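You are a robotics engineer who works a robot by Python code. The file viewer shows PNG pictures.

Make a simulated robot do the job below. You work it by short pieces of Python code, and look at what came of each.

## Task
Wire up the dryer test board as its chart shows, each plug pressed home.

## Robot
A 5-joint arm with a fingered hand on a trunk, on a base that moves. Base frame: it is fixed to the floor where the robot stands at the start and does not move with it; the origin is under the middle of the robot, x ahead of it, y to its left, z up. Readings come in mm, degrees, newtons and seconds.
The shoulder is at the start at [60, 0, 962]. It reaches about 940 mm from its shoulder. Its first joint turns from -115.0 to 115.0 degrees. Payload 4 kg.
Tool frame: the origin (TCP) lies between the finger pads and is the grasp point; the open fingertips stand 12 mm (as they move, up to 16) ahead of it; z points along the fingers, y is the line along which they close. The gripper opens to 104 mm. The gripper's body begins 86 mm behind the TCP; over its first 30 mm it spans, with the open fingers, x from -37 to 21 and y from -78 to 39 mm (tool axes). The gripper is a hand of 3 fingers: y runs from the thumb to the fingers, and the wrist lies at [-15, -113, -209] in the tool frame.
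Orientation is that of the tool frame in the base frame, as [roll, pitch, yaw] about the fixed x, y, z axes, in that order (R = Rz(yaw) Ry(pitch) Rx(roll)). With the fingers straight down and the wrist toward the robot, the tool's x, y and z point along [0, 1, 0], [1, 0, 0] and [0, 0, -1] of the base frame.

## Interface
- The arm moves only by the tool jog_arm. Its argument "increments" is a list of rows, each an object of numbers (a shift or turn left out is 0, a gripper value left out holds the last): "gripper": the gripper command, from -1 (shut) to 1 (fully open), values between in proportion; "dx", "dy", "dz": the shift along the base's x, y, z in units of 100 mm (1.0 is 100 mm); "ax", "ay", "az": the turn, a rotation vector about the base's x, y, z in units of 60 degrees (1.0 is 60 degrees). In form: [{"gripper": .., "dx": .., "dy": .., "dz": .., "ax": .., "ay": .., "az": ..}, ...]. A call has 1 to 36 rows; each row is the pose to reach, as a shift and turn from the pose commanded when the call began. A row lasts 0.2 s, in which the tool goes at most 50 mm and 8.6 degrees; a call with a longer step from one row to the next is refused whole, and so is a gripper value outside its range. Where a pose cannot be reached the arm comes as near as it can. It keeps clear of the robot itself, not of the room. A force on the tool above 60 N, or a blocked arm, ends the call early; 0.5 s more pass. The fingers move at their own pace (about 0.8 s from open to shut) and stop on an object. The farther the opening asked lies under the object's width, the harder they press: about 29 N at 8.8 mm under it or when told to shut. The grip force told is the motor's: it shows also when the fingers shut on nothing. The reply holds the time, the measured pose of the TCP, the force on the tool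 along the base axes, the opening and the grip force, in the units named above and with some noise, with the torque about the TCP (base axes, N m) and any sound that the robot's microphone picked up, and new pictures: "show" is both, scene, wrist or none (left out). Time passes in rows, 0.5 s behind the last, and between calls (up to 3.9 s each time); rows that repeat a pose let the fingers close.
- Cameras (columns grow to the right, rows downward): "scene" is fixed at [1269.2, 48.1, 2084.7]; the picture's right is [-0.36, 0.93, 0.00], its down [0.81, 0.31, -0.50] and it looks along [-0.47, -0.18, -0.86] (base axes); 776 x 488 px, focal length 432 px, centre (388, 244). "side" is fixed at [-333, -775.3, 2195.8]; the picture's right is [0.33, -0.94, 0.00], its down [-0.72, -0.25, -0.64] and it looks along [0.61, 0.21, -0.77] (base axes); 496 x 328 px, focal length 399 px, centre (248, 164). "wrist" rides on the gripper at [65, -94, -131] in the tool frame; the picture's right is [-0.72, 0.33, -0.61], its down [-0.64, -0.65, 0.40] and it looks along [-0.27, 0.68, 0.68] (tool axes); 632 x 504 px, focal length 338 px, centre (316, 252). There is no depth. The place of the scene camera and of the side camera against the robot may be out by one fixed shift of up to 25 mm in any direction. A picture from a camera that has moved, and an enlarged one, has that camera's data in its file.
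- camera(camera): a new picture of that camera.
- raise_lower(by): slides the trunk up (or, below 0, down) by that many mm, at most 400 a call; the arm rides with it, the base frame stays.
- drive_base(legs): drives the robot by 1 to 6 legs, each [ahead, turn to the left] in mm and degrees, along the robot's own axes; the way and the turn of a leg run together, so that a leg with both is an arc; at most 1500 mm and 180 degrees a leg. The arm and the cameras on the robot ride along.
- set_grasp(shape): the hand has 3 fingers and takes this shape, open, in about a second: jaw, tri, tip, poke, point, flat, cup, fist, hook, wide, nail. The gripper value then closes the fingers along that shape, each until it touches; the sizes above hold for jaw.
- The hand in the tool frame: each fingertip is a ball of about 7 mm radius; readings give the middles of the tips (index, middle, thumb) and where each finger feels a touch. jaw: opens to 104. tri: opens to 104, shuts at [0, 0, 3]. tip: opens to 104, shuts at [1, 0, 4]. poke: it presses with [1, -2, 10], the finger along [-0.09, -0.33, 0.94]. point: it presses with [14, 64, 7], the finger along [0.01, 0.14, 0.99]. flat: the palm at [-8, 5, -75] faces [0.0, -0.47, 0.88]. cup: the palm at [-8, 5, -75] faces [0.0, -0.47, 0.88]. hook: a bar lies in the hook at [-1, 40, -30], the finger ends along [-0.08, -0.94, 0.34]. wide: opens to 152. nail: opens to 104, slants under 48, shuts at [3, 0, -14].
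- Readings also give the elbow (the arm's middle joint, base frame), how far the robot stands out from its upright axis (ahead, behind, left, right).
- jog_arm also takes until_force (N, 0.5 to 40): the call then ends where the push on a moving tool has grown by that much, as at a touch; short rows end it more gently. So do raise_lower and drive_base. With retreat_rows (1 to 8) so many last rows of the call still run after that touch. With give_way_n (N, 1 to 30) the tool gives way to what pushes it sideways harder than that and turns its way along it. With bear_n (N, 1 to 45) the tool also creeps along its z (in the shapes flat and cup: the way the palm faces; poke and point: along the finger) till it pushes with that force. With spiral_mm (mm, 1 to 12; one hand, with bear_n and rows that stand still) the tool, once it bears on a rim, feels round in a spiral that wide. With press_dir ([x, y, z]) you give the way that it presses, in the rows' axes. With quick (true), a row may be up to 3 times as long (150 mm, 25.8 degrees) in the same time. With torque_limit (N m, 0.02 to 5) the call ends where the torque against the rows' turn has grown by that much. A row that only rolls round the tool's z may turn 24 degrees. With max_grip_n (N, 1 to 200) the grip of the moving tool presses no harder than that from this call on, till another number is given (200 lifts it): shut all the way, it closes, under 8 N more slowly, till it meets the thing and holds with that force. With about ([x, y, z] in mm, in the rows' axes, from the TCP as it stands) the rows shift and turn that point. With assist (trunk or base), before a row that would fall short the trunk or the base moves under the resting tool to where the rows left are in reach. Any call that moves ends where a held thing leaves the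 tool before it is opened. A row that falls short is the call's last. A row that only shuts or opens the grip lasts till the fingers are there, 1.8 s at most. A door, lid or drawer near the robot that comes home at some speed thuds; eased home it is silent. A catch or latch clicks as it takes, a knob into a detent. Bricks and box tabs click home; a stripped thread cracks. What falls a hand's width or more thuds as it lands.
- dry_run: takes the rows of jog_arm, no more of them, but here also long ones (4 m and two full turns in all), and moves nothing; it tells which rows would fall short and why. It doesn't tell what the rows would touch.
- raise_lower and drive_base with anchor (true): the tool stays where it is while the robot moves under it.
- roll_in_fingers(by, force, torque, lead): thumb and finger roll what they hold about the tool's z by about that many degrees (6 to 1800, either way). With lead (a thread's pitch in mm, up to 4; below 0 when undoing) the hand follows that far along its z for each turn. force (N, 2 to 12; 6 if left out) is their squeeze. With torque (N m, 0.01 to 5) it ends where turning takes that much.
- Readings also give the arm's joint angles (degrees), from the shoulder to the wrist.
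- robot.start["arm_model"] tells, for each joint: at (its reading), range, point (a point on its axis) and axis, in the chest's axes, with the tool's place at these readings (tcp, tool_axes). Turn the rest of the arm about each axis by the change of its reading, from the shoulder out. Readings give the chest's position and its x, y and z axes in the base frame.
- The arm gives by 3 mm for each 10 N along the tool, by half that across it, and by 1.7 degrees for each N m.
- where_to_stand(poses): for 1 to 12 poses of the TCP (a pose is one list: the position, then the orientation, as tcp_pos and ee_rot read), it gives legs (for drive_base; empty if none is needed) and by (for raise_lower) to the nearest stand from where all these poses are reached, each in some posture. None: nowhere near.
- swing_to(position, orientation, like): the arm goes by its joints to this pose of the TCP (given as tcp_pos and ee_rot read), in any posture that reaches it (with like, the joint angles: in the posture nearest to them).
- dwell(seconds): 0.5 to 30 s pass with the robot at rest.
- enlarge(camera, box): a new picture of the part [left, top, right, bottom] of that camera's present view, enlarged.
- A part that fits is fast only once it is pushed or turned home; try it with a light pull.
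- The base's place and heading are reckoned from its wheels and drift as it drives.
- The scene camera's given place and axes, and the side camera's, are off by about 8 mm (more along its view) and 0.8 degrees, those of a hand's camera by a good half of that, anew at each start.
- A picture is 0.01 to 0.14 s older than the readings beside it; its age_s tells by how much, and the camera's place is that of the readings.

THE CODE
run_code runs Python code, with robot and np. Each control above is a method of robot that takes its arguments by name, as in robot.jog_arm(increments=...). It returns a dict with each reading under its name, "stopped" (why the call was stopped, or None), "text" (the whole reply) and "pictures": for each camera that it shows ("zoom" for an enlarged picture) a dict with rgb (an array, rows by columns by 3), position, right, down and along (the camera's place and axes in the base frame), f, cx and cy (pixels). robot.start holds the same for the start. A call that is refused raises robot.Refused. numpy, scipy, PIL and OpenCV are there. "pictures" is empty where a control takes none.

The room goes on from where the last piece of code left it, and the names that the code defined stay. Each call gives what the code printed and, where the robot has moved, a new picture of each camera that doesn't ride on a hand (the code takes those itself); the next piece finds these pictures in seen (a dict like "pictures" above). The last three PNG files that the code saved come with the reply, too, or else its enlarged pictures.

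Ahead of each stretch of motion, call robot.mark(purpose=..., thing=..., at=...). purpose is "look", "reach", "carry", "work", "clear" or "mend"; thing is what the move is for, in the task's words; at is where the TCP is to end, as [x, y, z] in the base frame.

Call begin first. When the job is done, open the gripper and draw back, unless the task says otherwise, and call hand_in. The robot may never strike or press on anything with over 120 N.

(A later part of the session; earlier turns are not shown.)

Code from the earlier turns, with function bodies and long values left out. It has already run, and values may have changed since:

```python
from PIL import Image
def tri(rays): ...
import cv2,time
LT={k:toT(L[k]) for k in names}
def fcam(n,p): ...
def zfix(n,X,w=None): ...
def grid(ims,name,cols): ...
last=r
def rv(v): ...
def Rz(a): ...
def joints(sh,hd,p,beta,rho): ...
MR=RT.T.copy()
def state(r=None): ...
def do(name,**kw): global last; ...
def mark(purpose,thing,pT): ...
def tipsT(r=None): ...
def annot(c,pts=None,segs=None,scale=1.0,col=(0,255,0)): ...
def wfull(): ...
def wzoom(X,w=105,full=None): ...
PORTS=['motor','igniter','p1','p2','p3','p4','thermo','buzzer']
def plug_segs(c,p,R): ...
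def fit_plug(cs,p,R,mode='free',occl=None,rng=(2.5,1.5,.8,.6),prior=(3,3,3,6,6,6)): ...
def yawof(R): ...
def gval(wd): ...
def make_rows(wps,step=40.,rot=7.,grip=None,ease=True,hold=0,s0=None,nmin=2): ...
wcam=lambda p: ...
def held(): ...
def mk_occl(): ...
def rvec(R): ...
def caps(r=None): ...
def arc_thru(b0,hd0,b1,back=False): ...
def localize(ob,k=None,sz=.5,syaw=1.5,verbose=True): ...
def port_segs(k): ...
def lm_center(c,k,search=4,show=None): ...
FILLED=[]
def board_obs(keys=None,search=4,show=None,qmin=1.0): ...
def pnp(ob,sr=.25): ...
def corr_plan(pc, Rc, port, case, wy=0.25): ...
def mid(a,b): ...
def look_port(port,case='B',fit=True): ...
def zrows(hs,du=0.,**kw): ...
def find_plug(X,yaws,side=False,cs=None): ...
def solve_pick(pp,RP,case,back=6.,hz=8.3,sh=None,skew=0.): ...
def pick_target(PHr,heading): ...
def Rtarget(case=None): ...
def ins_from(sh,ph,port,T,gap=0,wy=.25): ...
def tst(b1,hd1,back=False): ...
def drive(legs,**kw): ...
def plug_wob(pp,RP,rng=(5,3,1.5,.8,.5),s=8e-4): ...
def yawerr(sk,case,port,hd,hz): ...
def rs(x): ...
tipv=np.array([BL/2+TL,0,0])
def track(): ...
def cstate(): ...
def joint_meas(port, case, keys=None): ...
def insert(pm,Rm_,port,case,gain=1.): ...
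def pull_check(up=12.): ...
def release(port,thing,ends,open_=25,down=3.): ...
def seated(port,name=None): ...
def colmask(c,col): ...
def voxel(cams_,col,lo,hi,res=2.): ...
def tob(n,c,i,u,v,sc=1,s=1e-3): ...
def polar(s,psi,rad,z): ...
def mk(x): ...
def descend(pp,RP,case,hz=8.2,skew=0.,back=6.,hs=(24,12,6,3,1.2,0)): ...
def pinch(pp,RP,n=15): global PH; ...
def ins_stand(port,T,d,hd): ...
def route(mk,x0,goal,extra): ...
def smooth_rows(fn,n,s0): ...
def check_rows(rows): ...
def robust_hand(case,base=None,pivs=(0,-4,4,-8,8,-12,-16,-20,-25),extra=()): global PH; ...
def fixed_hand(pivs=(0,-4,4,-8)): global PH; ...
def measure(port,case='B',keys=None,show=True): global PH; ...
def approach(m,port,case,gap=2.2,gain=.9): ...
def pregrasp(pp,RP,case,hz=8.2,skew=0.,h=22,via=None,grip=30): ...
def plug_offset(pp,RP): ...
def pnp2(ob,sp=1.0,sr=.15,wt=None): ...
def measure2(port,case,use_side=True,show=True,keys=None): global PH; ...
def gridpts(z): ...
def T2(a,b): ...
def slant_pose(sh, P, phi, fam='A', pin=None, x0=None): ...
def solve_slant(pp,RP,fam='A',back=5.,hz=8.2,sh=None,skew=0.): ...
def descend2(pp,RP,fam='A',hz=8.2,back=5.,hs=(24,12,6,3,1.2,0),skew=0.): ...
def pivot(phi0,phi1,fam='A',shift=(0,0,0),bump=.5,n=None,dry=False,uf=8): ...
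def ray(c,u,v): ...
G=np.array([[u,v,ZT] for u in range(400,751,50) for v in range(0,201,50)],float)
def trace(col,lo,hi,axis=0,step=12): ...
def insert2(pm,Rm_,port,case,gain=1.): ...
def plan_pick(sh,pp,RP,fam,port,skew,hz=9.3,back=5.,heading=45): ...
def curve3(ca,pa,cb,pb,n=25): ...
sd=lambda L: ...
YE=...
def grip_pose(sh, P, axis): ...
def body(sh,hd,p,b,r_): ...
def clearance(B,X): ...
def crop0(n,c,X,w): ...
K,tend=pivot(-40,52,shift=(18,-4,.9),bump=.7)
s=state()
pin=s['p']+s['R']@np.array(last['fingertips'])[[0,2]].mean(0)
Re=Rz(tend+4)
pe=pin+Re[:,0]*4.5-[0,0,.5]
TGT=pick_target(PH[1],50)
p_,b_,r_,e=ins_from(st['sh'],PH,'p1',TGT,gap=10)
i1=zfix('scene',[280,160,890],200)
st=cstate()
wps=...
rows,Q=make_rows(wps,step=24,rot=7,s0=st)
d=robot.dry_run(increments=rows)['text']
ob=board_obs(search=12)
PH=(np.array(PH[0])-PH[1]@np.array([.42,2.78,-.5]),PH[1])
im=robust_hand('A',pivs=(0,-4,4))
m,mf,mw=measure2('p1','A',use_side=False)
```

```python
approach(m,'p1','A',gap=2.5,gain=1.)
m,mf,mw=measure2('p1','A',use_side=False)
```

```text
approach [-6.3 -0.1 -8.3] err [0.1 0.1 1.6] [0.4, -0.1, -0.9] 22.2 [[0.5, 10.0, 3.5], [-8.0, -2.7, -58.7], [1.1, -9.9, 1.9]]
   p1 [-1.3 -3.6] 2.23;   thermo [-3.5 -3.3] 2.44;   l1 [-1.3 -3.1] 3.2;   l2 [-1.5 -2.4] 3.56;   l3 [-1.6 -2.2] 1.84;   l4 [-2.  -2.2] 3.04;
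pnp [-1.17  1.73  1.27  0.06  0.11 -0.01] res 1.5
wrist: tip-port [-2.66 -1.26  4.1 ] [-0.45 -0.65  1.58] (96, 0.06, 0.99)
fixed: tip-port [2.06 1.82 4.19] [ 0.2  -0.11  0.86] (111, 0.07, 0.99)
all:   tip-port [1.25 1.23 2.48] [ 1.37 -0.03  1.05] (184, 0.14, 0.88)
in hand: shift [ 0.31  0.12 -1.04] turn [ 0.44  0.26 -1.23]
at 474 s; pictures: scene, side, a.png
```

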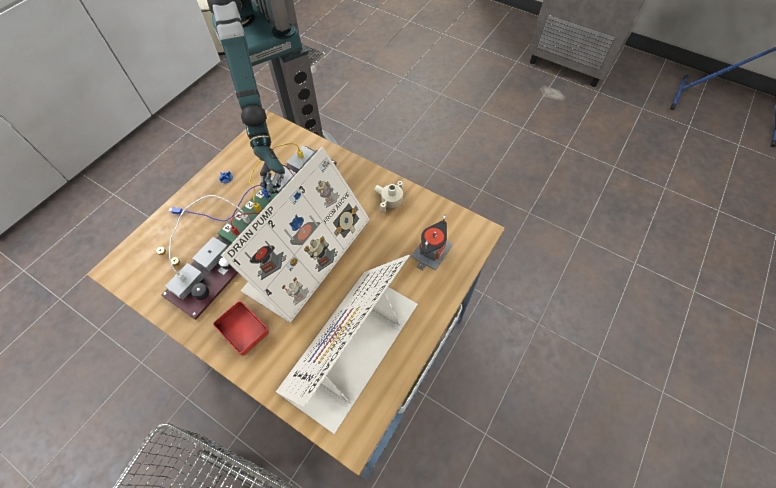

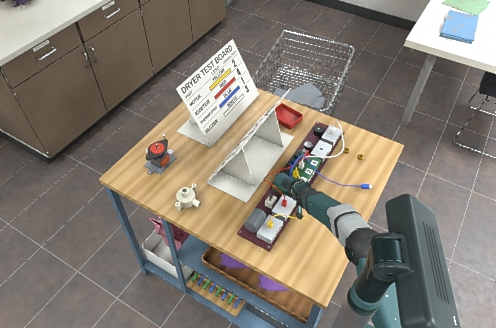

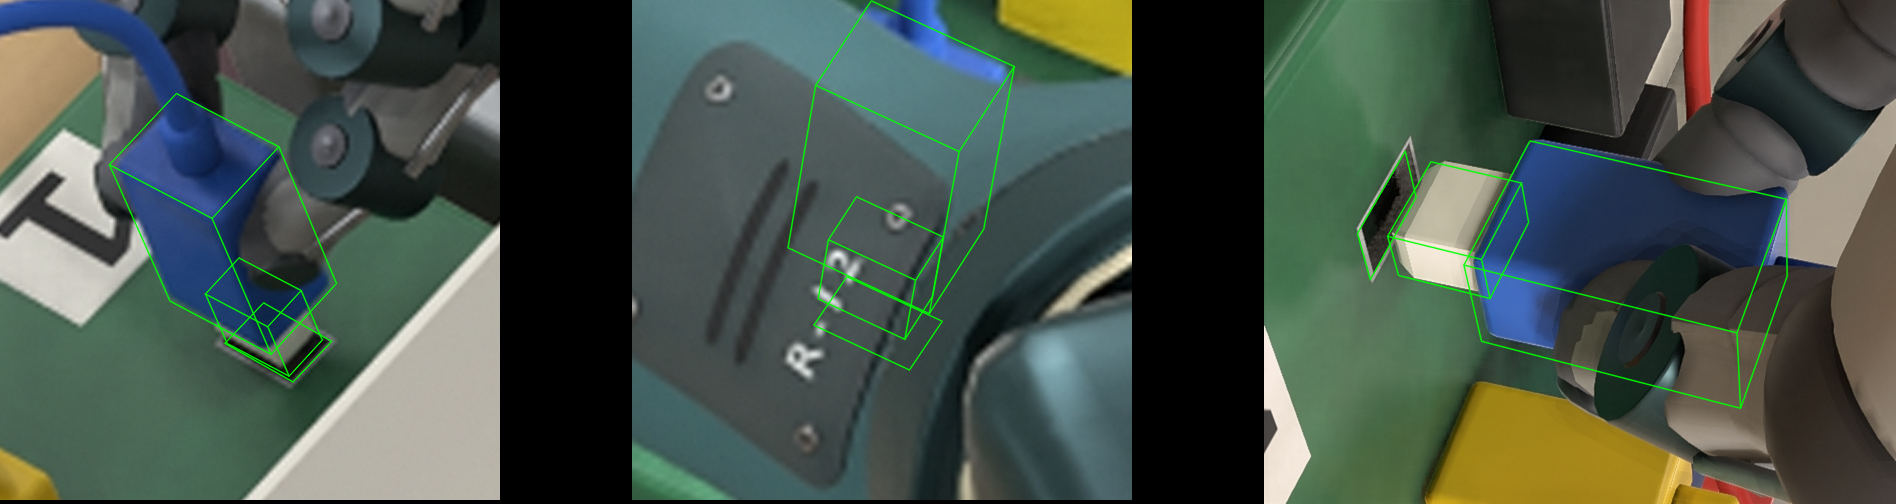

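```python
mm=(m[0]+[-.1,-.1,0],mid(m,mf)[1]); mm=(LT['p1']+[1.1,1.1,2.5]-mm[1]@tipv,mm[1])
mark('work','press the blue plug home in control port 1',state()['p']-[0,0,14])
ok,p0_=insert2(*mm,'p1','A',gain=1.)
print((MR@np.array(last['moment'])).round(2))
cz=wzoom(LT['p1']+[0,0,10],120)
grid(seated('p1')+[cz.rgb],'a.png',3)
```

```text
phase 1 None [ 1.3  0.6 -3.8] [0.4 0.7 5. ] None 21.7 [[0.5, 10.0, 3.5], [-8.0, -2.7, -58.7], [0.0, -10.4, 1.4]]
phase 2 None [ -0.6   0.4 -13.3] [-1.  -0.9 16.5] heard snap 21.6 [[1.0, 10.4, 2.9], [-8.2, -1.6, -58.9], [-0.8, -9.0, 2.2]]
[ 0.03 -0.    0.01]
p1 tip-port [  0.48  -0.3  -11.  ] [-2.2 -1.   1.9] (90, 0.07, 0.97)
at 479 s; pictures: scene, side, a.png
```

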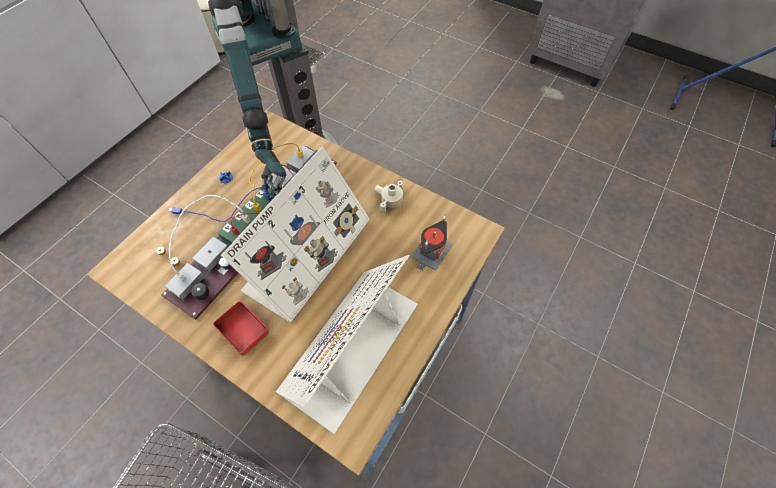

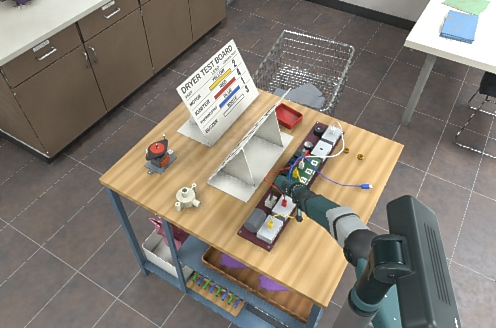

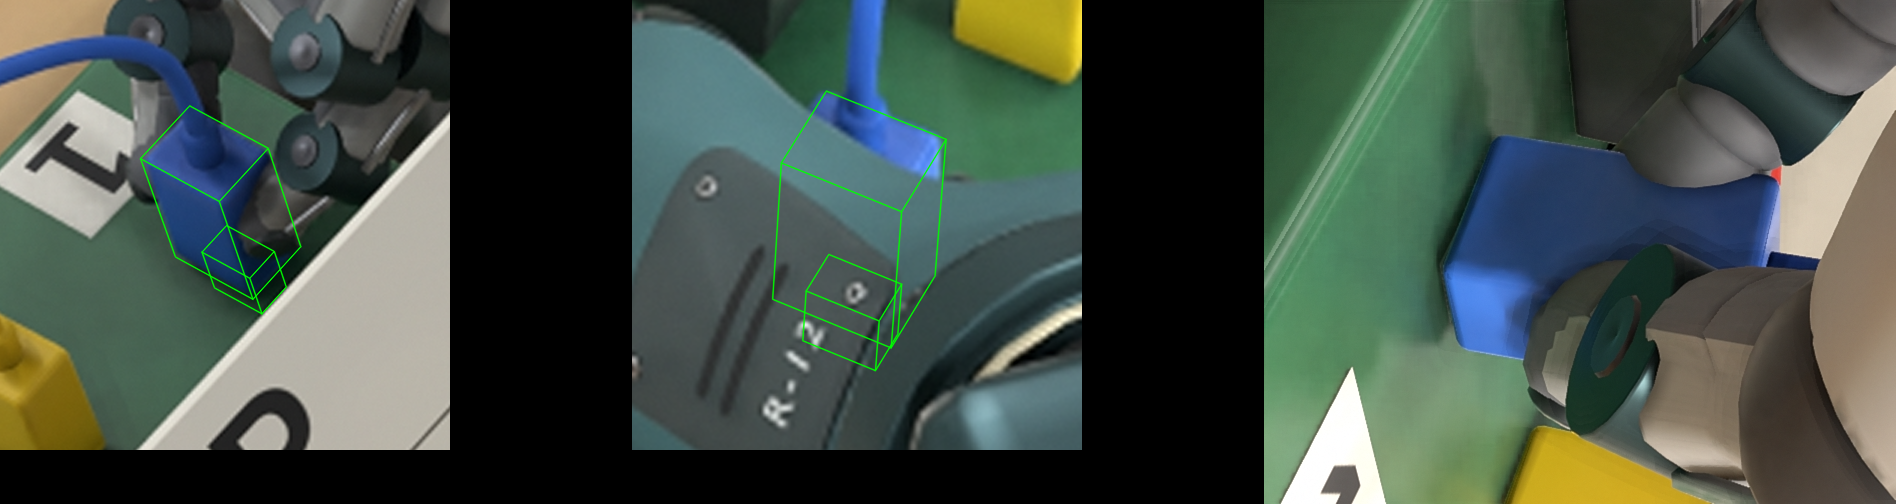

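```python
fz,dz=pull_check(15.8); seated('p1')
z1=zfix('scene',[480,170,920],150); z2=zfix('side',[480,170,920],110)
Y0=tri([ray(fcam('scene',robot.start['pictures']['scene']),177.5,211),ray(fcam('side',robot.start['pictures']['side']),365,186.5)])[0]; print(Y0.round())
a1,b1,cs=find_plug([Y0[0],Y0[1],888],[-75,-65,-55,-45]); a2,b2,cs=find_plug([Y0[0],Y0[1],890],[-75,-65,-55,-45],side=True)
grid([annot(z1,G),annot(z2,G,scale=1.5),annot(cs[0],None,plug_segs(cs[0],a1,b1)),annot(cs[1],None,plug_segs(cs[1],a1,b1),scale=1.5)],'a.png',2)
```

```text
pull [ 1.2 -1.5 -3.9] rose 4.6 None
p1 tip-port [  0.89   1.01 -10.19] [ 2.7 -1.7 -1.9] (95, 0.07, 0.98)
[530.  71. 888.]
plug [530.4  69.9 888.2] yaw -62.6 (317, 0.14, 0.94)
plug [531.4  70.4 886.7] yaw -63.3 (210, 0.17, 0.9)
at 480 s; pictures: scene, side, a.png
```

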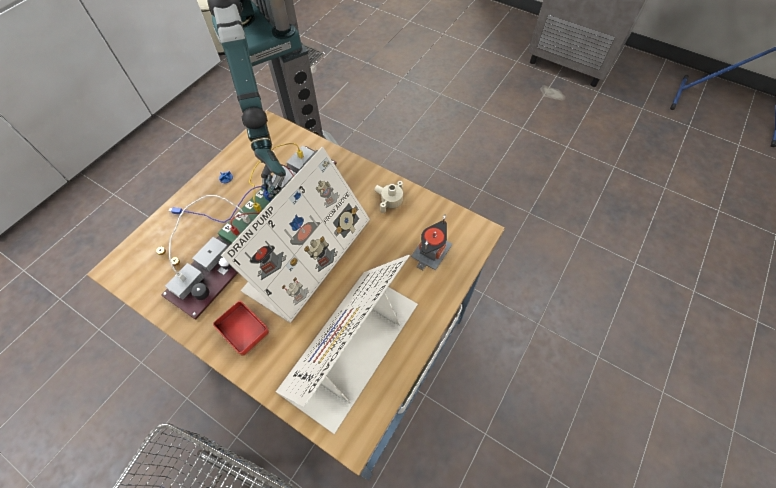

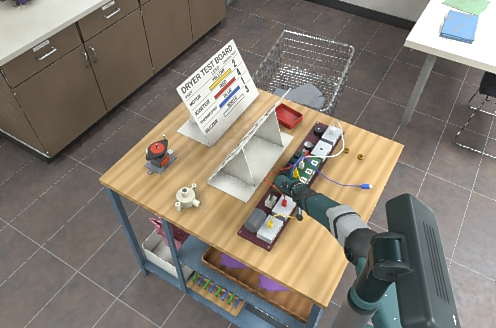

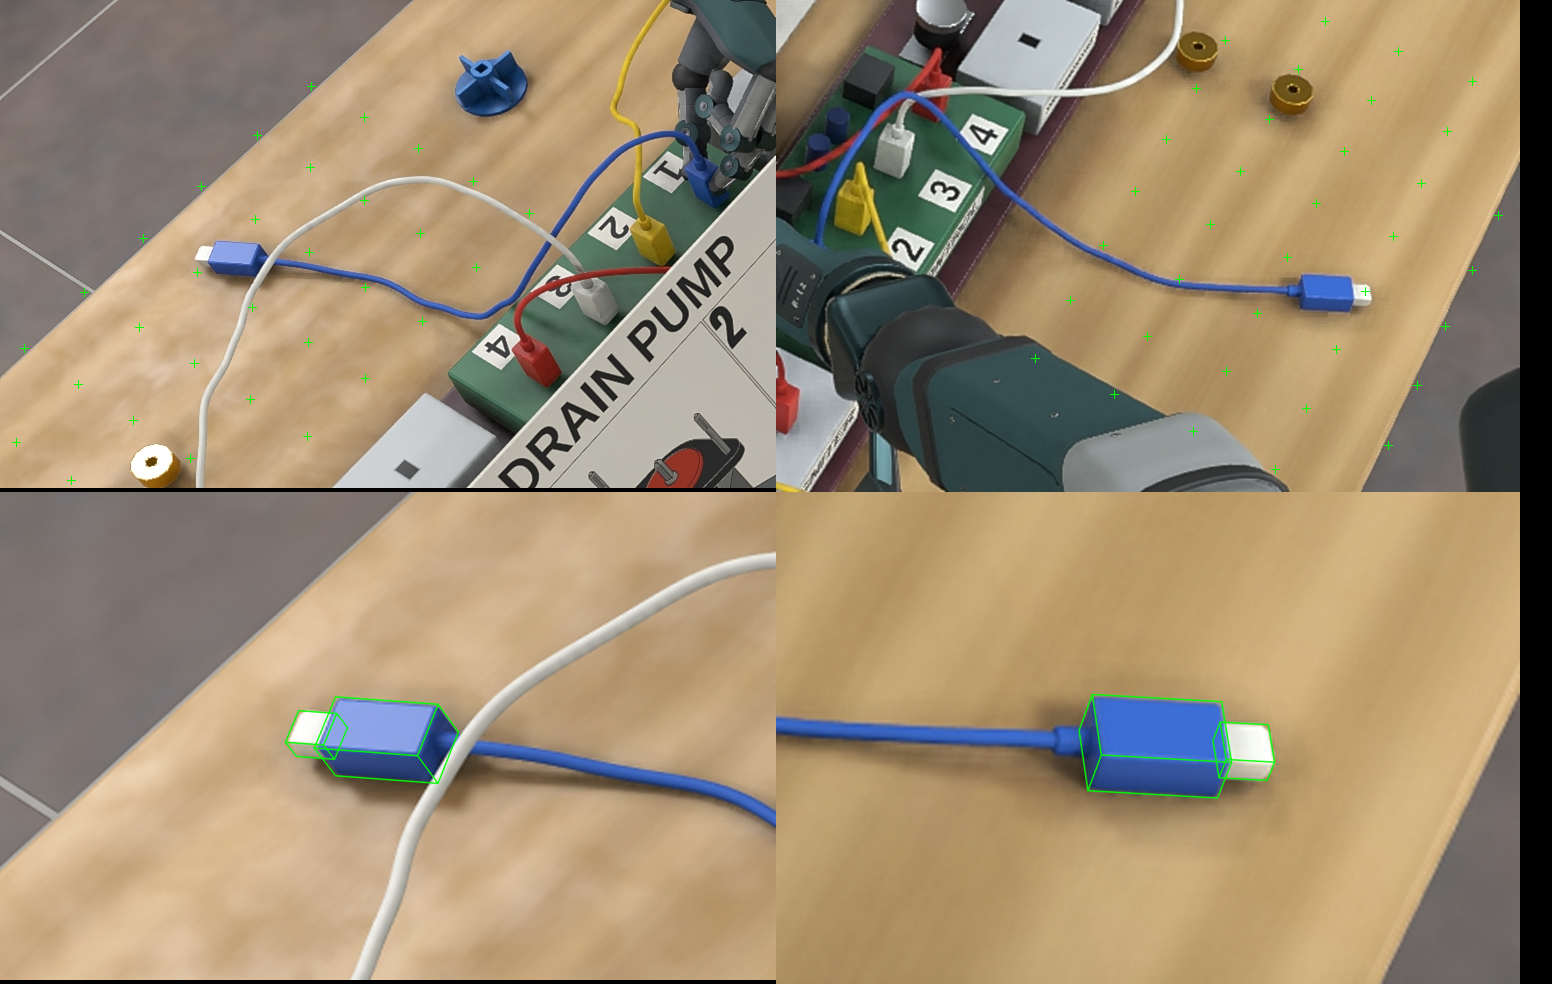

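```python
ppY,RPY=a1,b1
cz=wzoom(LT['p1']+[0,0,6],105); Image.fromarray(cv2.resize(cz.rgb,None,fx=2,fy=2,interpolation=cv2.INTER_CUBIC)).save('a.png')
print(last['fingertips'],(MR@np.array(last['moment'])).round(2))
for shx in ([-41,-390],[-100,-340],[40,-400]):
    shx=np.array([*shx,1162.]); pg,b_,r_,phi,P=solve_slant(ppY,RPY,'B',5.,8.5,sh=shx,skew=-3.5); k=slant_pose(shx,P,50,'B'); print(shx,round(phi,1),round(b_,1),round(r_,1),joints(shx,0,pg,b_,r_)[1].round(),np.round(k[1:4],1))
```

```text
[[0.9, 9.3, 3.3], [-8.2, -1.6, -58.9], [1.9, -10.8, 2.6]] [-0.05  0.    0.02]
[ -41. -390. 1162.] -10.3 141.8 16.8 616.0 [120.9 -63.2  -3.2]
[-100. -340. 1162.] -6.0 142.6 9.9 639.0 [120.9 -63.2  -9. ]
[  40. -400. 1162.] -14.1 140.8 22.6 557.0 [120.9 -63.2   2. ]
at 480 s; pictures: a.png
```

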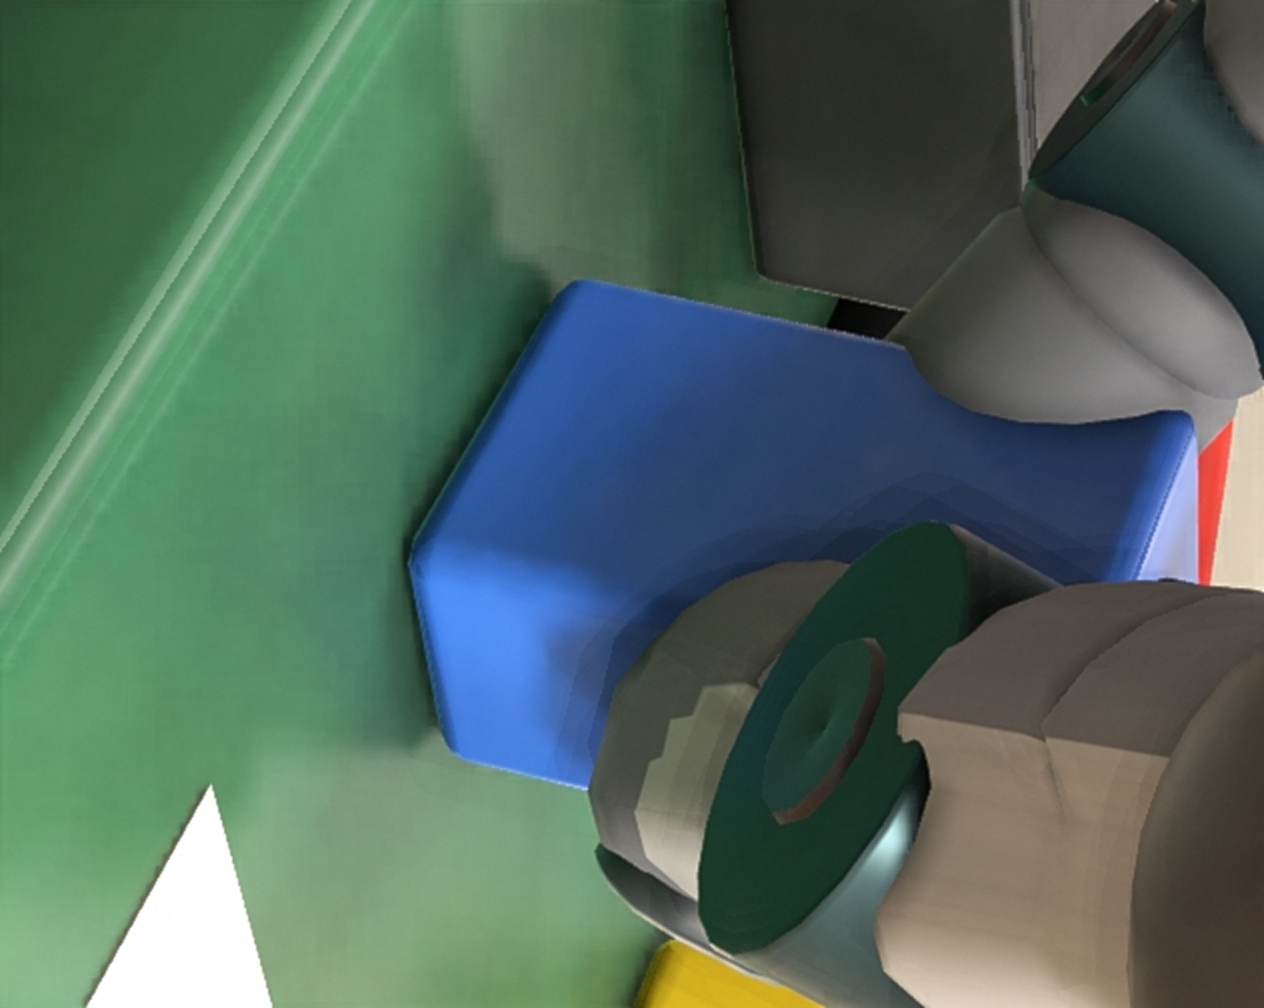

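```python
st=state(); e=polar(st,64,665,1085); mark('clear','blue plug in control port 1',e)
p0=st['p']+[0,0,-3]; ax=st['R'][:,2]
rows=zrows([-3,-3],grip=gval(25))
rw,Q=make_rows([(p0-ax*20+[0,0,4],st['beta'],st['rho']),(p0-ax*70+[0,0,25],st['beta']+2,st['rho']+4),(np.array([200,325,1085.]),134,-20),(e,141,14)],step=30,grip=lambda t:gval(25 if t<.4 else 30))
d=robot.dry_run(increments=rows+rw)['text']; print(len(rows+rw),d[:60],e.round())
if d.startswith('every'):
    r=do('jog_arm',increments=rows+rw); print(r['stopped'],r['wrist_force'],r.get('heard')); FILLED.append('p1')
    grid(seated('p1')+seated('igniter'),'a.png',4)
    mark('reach','blue lead, last plug',ppY)
    s=state(); r=drive(arc_thru(s['base'],s['hd'],[-85,-374]))
    ppY,RPY,cs=find_plug(ppY,[yawof(RPY)])
    ob=board_obs(search=12); w=wfull(); cw=wcam(w)
    Image.fromarray(annot(cw,np.array([LT[k] for k in PORTS]),plug_segs(cw,ppY,RPY),scale=2)).save('b.png')
```

```text
17 every row is in reach
fingertips at the last pose, as now be [  87.  334. 1085.]
None [0.5, 0.2, 0.5] None
p1 tip-port [  0.74   0.57 -10.32] [ 1.6 -0.9 -2. ] (177, 0.08, 0.92)
igniter tip-port [ 3.500e-01 -1.000e-02 -1.062e+01] [-0.3 -1.6  1.3] (155, 0.06, 0.94)
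legs [[222.6, -24.8]] min clearance 337.0 end [ -85. -374.  -50.]
stopped None cut None heard None base [ -83. -373.] -50.5 tcp [4.710e+02 1.000e+00 1.086e+03] t 485.7
plug [530.4  69.9 888.2] yaw -62.6 (312, 0.14, 0.94)
   thermo [ 2.2 -4.5] 0.85;   l3 [ 2.9 -4.4] 3.72;   l4 [ 2.6 -4.5] 3.96;
at 486 s; pictures: scene, side, a.png, b.png
```

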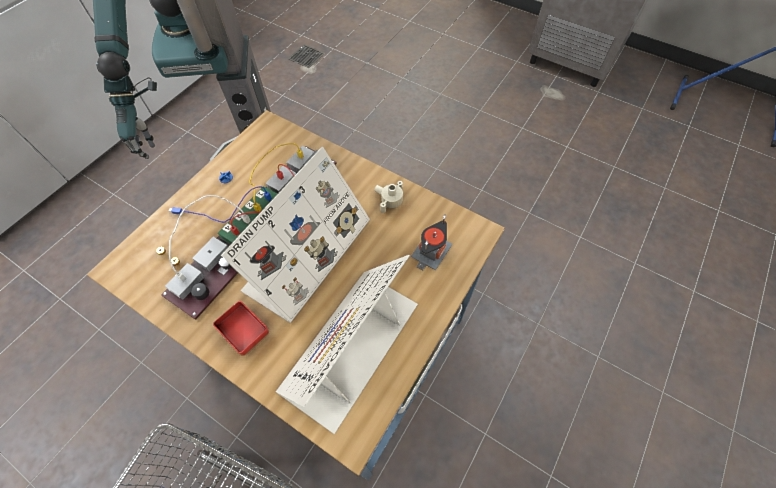

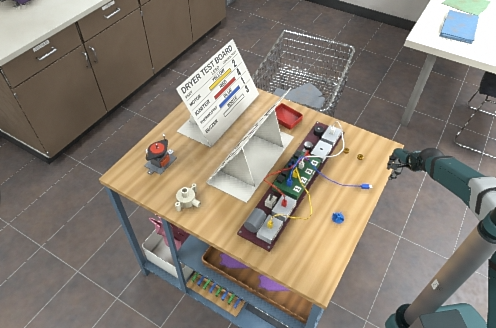

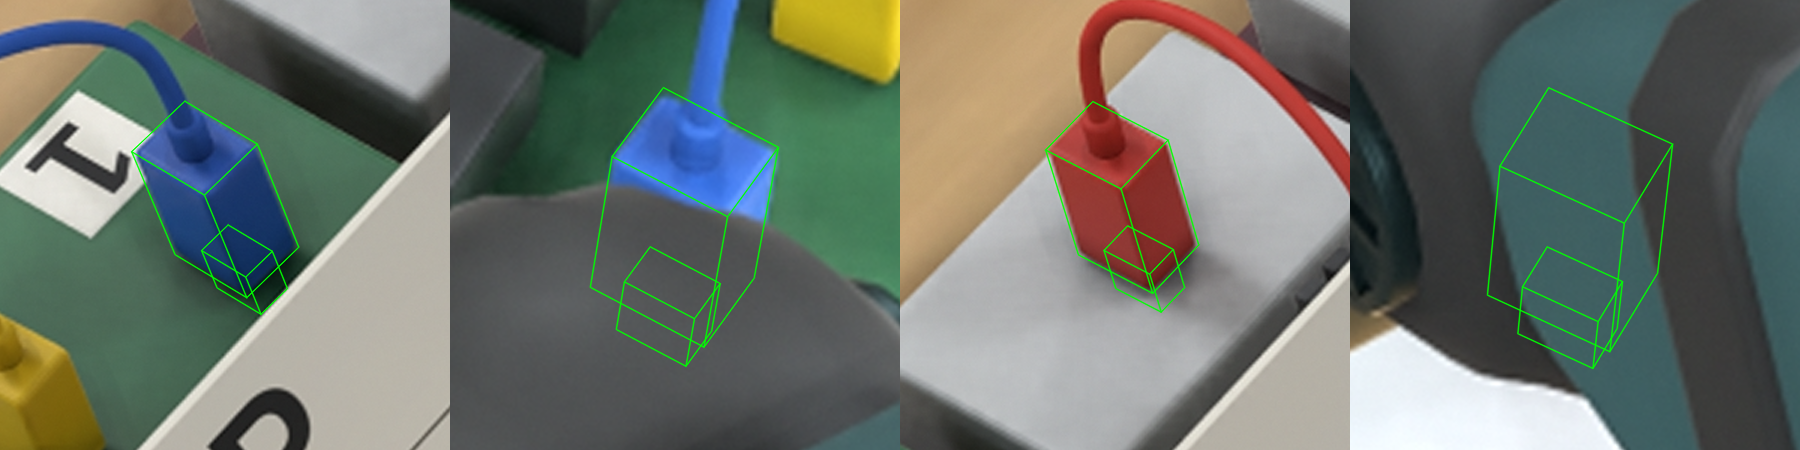

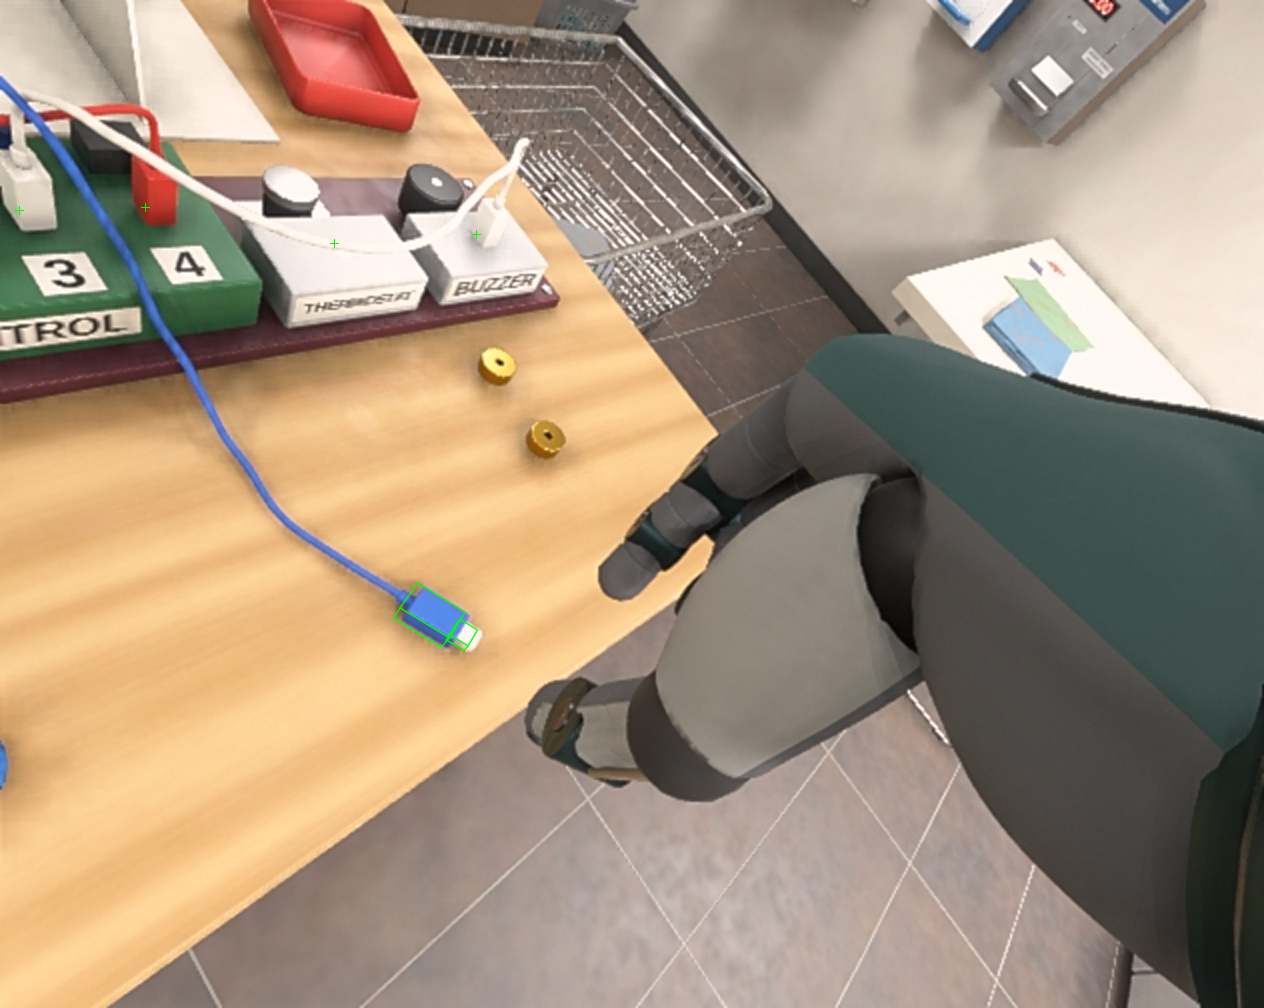

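```python
ims=seated('p1')+seated('igniter'); grid(ims,'b.png',4)
o,_=plug_wob(ppY,RPY,rng=(7,4,2,1,.5)); localize(ob+[o],syaw=.7); st=cstate(); print(st['sh'].round())
sk=-3.5; pg,b_,r_,phi,P=solve_slant(ppY,RPY,'B',5.5,8.4,skew=sk); print(phi,joints(st['sh'],st['hd'],pg,b_,r_)[:2])
rows,Q=make_rows([(pg+[-8,-8,70],b_,r_),(pg+[0,0,24],b_,r_)],step=28,s0=st,grip=gval(29)); d=robot.dry_run(increments=rows)['text']; print(d[:40],len(rows))
if d.startswith('every'):
    r=do('jog_arm',increments=rows); print(r['stopped'],(state()['p']-pg).round(1))
    off,im=plug_offset(ppY,RPY)
    tp=tipsT(); d1=zfix('scene',tp[[0,2]].mean(0)-[0,0,10],64); d2=zfix('side',tp[[0,2]].mean(0)-[0,0,10],42)
    grid([im,annot(d1,tp[[0,2]],plug_segs(d1,ppY,RPY)),annot(d2,tp[[0,2]],plug_segs(d2,ppY,RPY),scale=1.5)],'a.png',2)
```

```text
p1 tip-port [  0.02  -0.65 -11.06] [-0.8  0.4 -1.8] (262, 0.11, 0.84)
igniter tip-port [  0.24  -0.44 -10.72] [-1.3 -1.3  0.4] (276, 0.08, 0.97)
wrist sees plug off by [ 0.8 -3.5  2.9] -0.3 (179, 0.05, 1.0)
stand 20 [ 3.58 47.21  1.36  5.25] sd [0.19 0.41 0.43 0.1 ] [('l3', [-0.2, -0.4]), ('l4', [-0.1, -0.5]), ('wrist', [0.9, 1.0])]
[ -47. -417. 1164.]
-11.389737455327694 (array([-88.99098605,  65.13647649,  60.78629635,  15.60479892,
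        18.50723358]), np.float64(636.4747869251668))
every row is in reach
fingertips at the  10
None [ 0.9 -0.8 25.4]
wrist: off [-1.   0.2  4.4] at table height [1.5 0.3 0. ] yaw -0.2 (61, 0.01, 1.0)
at 488 s; pictures: scene, side, b.png, a.png
```

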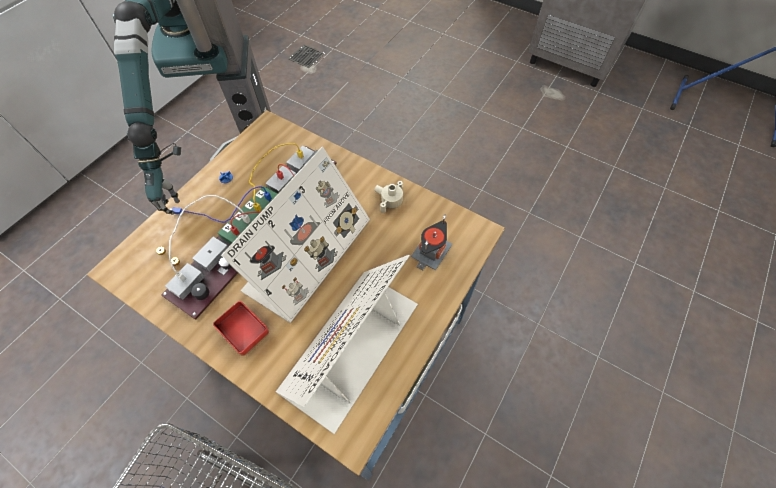

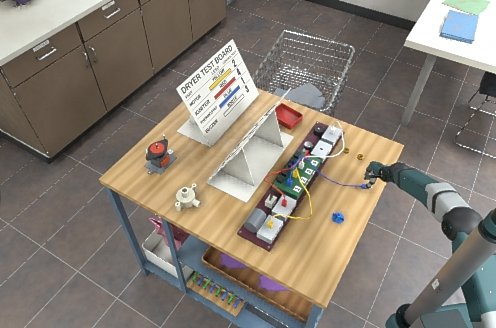

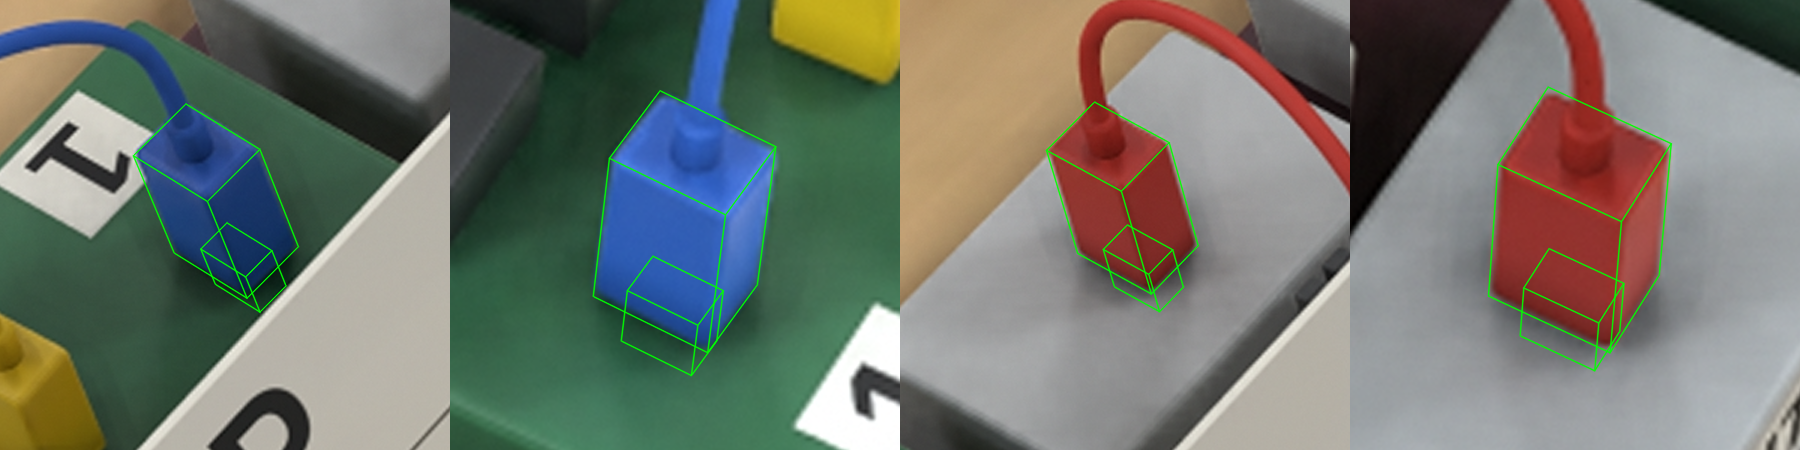

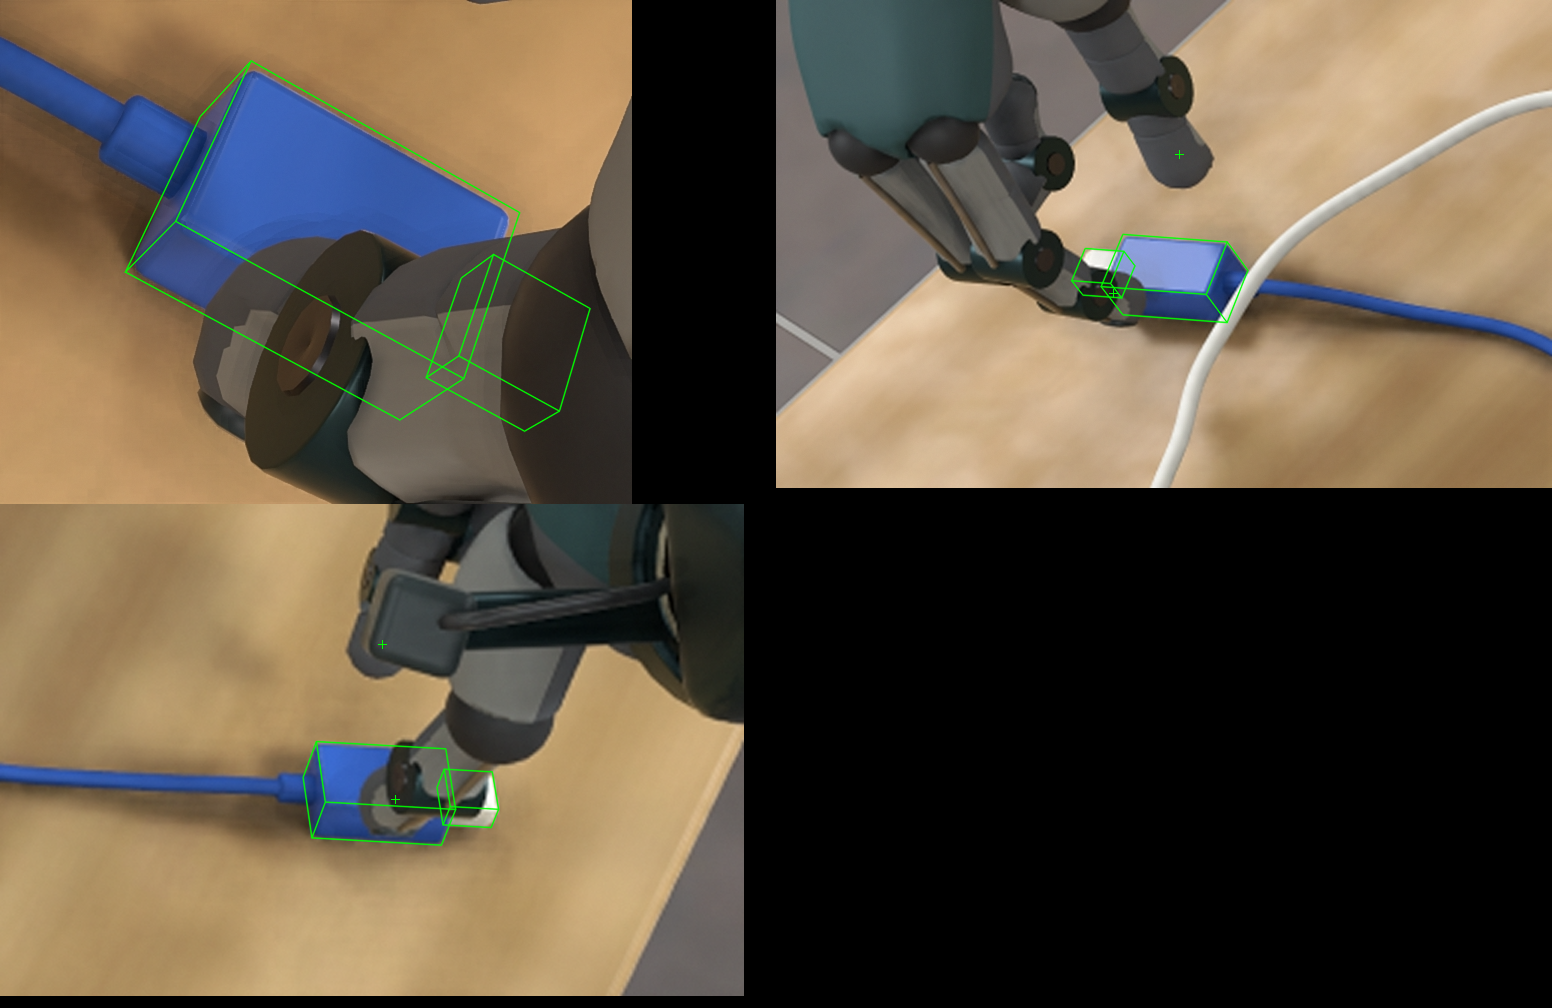

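```python
pq=ppY+[.4,.2,1.4]
r,phi0=descend2(pq,RPY,'B',hz=9.8,back=5.5,skew=sk)
if not r['stopped']:
    pinch(pq,RPY,n=5)
    s=state(); oc=mk_occl(); c1=zfix('scene',ppY,64); c2=zfix('side',ppY,42); a,b,q=fit_plug([c1,c2],ppY,RPY,occl=oc); print((a-ppY).round(1),rvec(RPY.T@b).round(1),q)
    tp=tipsT(); print(tp.round(1)); c=wzoom(ppY,120)
    grid([annot(c,None,plug_segs(c,*held())),annot(c1,tp[[0,2]],plug_segs(c1,a,b)),annot(c2,tp[[0,2]],plug_segs(c2,a,b),scale=1.5)],'a.png',2)
```

```text
down None touch None [-0.1, -0.3, 0.4] [-0.2 -0.9 -1.3] tips [[548.9, 82.5, 889.1], [506.9, 64.3, 890.3]] phi -11.5
pinch 14.0 5.0 [[0.6, 10.9, 3.8], [-9.5, -2.6, -52.9], [0.7, -16.7, 2.9]] [[1.7, 7.2, 4.6], None, [1.3, -11.4, 2.7]] [0.2, 0.7, 0.3]
[-1.3 -0.   0.5] [ 0.6  0.1 -0.3] (125, 0.09, 0.94)
[[538.4  79.2 889.8]
 [534.7  54.5 943.4]
 [513.2  68.  890.7]]
at 491 s; pictures: scene, side, a.png
```

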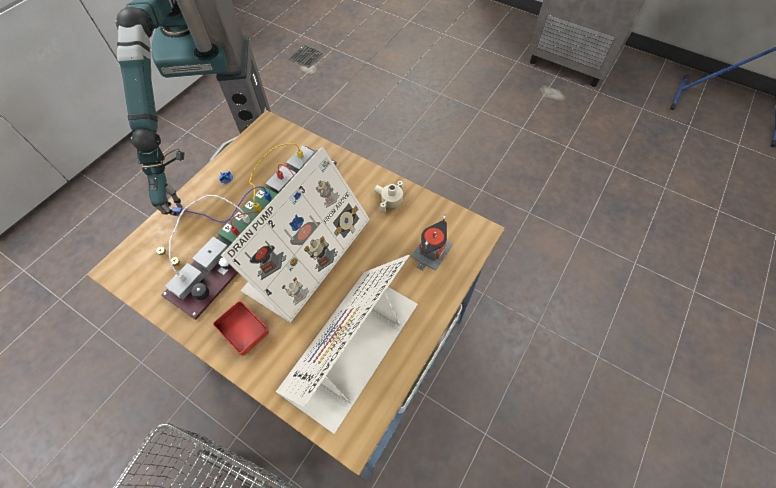

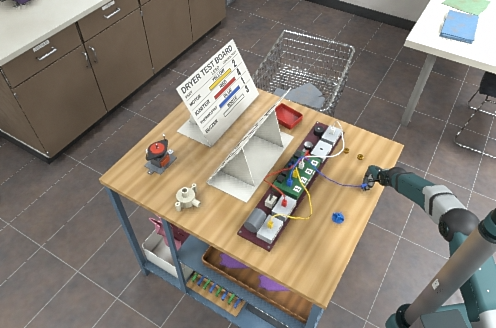

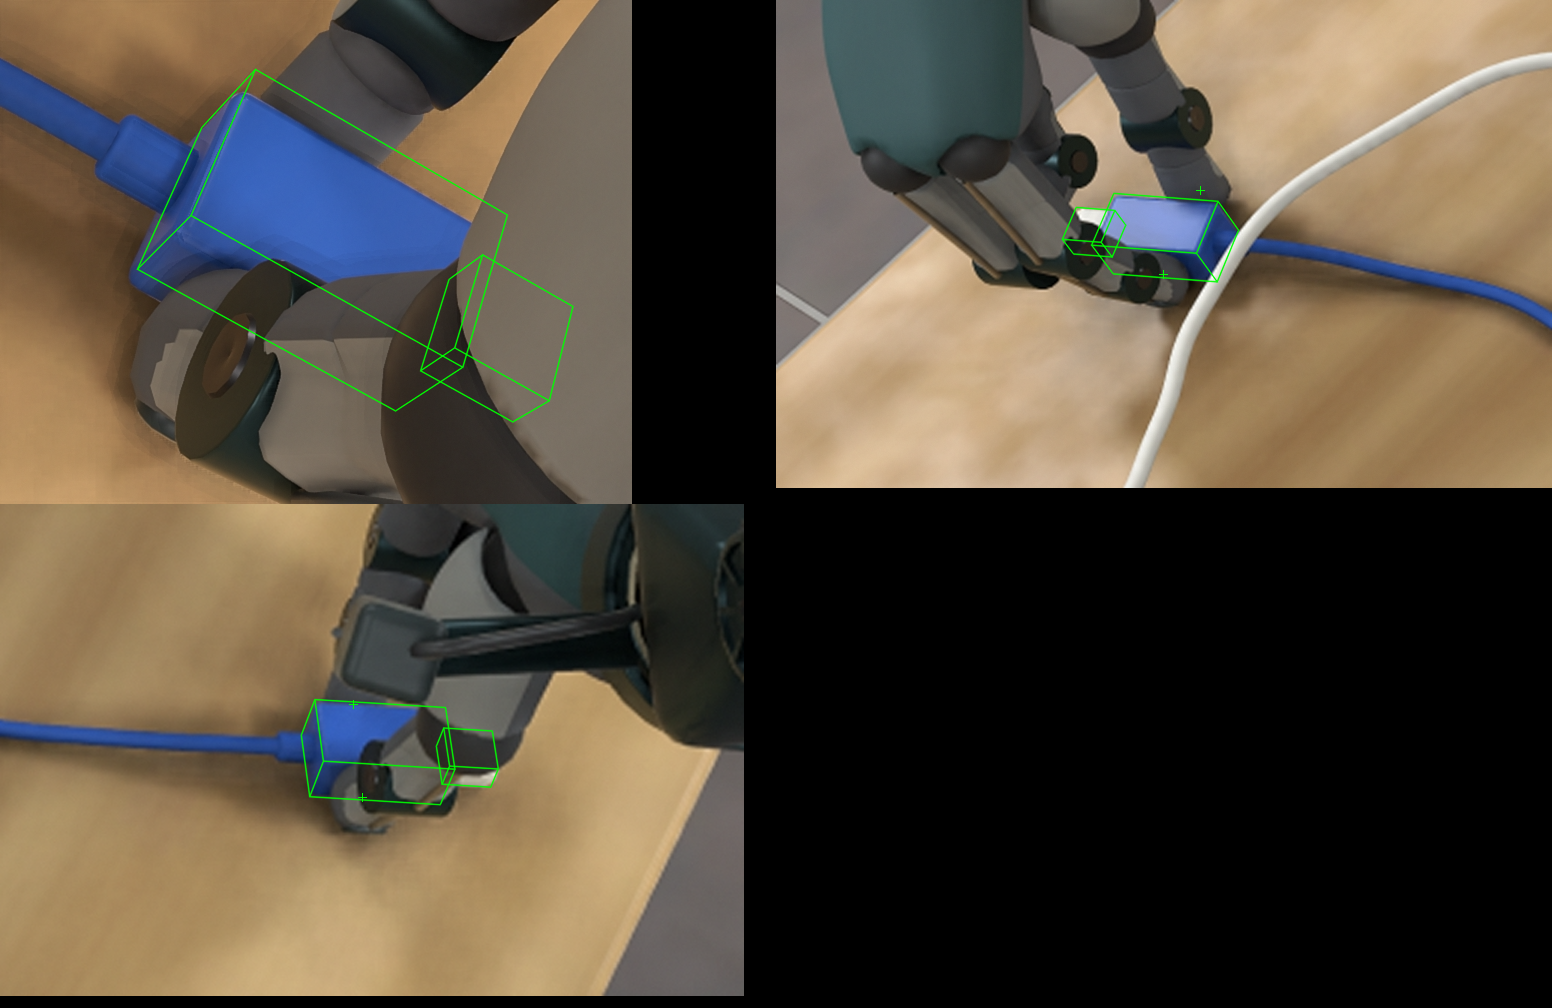

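```python
mark('work','turn the last blue plug into the plugging grip',state()['p']+[0,8,0])
K,tend=pivot(phi0,48,'B',shift=(-2,8,-.3),bump=-.3)
if not last['stopped']:
    r=do('jog_arm',increments=[dict(gripper=-1.)]*2,max_grip_n=22); print(r['grip_width'],r['finger_force'],r['fingertips'],r['wrist_force'])
s=state(); pin=s['p']+s['R']@np.array(last['fingertips'])[[0,2]].mean(0); oc=mk_occl()
c1=zfix('scene',pin,64); c2=zfix('side',pin,42); c=wzoom(pin-Rz(tend)[:,0]*5,105); out=[]
for dy in(0,-5):
    for pt in(0,-6):
        for d in([0,0,0],[1.5,0,0],[0,1.5,0],[0,-1.5,0]):
            Re=Rz(tend+dy)@rv([0,pt,0]); a,b,q=fit_plug([c1,c2],pin+Re[:,0]*5+[0,0,-2]+d,Re,occl=oc,rng=(2.5,1.5,1.,.7,.6),prior=(2,2,1,5,5,5)); out.append((q[0]*q[2]/(1+3*q[1]),a,b,q))
_,a,b,q=max(out,key=lambda o:o[0]); print(a.round(1),b[:,0].round(3),b[:,1].round(3),yawof(b),tend,q)
PH=(s['R'].T@(a+[.4,.2,1.4]-s['p']),s['R'].T@b); print('theta',np.degrees(np.arctan2(abs(PH[1][0,0]),PH[1][2,0])),(b.T@(pin-[.4,.2,1.4]-a)).round(1))
TGT=pick_target(PH[1],130); print(ins_stand('thermo',TGT,620,54))
grid([annot(c,None,plug_segs(c,*held())),annot(c1,None,plug_segs(c1,a,b)),annot(c2,None,plug_segs(c2,a,b),scale=1.5)],'a.png',2)
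```

```text
start mismatch [-0.   -0.01  0.  ] -0.12 0.16
every row is in reach
fingertips at the last pose, as now be 16 end yaw -2.1
pivot None [-0.8, 0.2, 0.3] 5.1 13.4 [[1.1, 9.1, 3.9], [-8.8, -1.4, -56.4], [1.2, -14.3, 2.0]] [[1.8, 6.8, 3.2], None, [0.3, -10.8, 1.9]] [-0.6  0.   0.5] 494.7
9.0 21.8 [[1.5, 8.1, 4.1], [-8.3, -2.6, -57.8], [-0.3, -11.8, 1.8]] [-0.3, 0.0, 1.3]
[528.8  82.6 891.1] [ 0.985 -0.125  0.123] [ 0.134  0.989 -0.069] -7.214408356581371 -2.0556985463752153 (88, 0.09, 0.95)
theta 49.30265966103104 [-6.6 -1.  -1. ]
(array([1103.86776706, -370.62638341]), array([1139.13488219, -322.08536375]), (np.float64(128.54616693671477), np.float64(117.76900338341235), np.float64(58.59830709722506)), array([ 752.78496187,  162.82054368, 1060.71577301]))
at 496 s; pictures: scene, side, a.png
```

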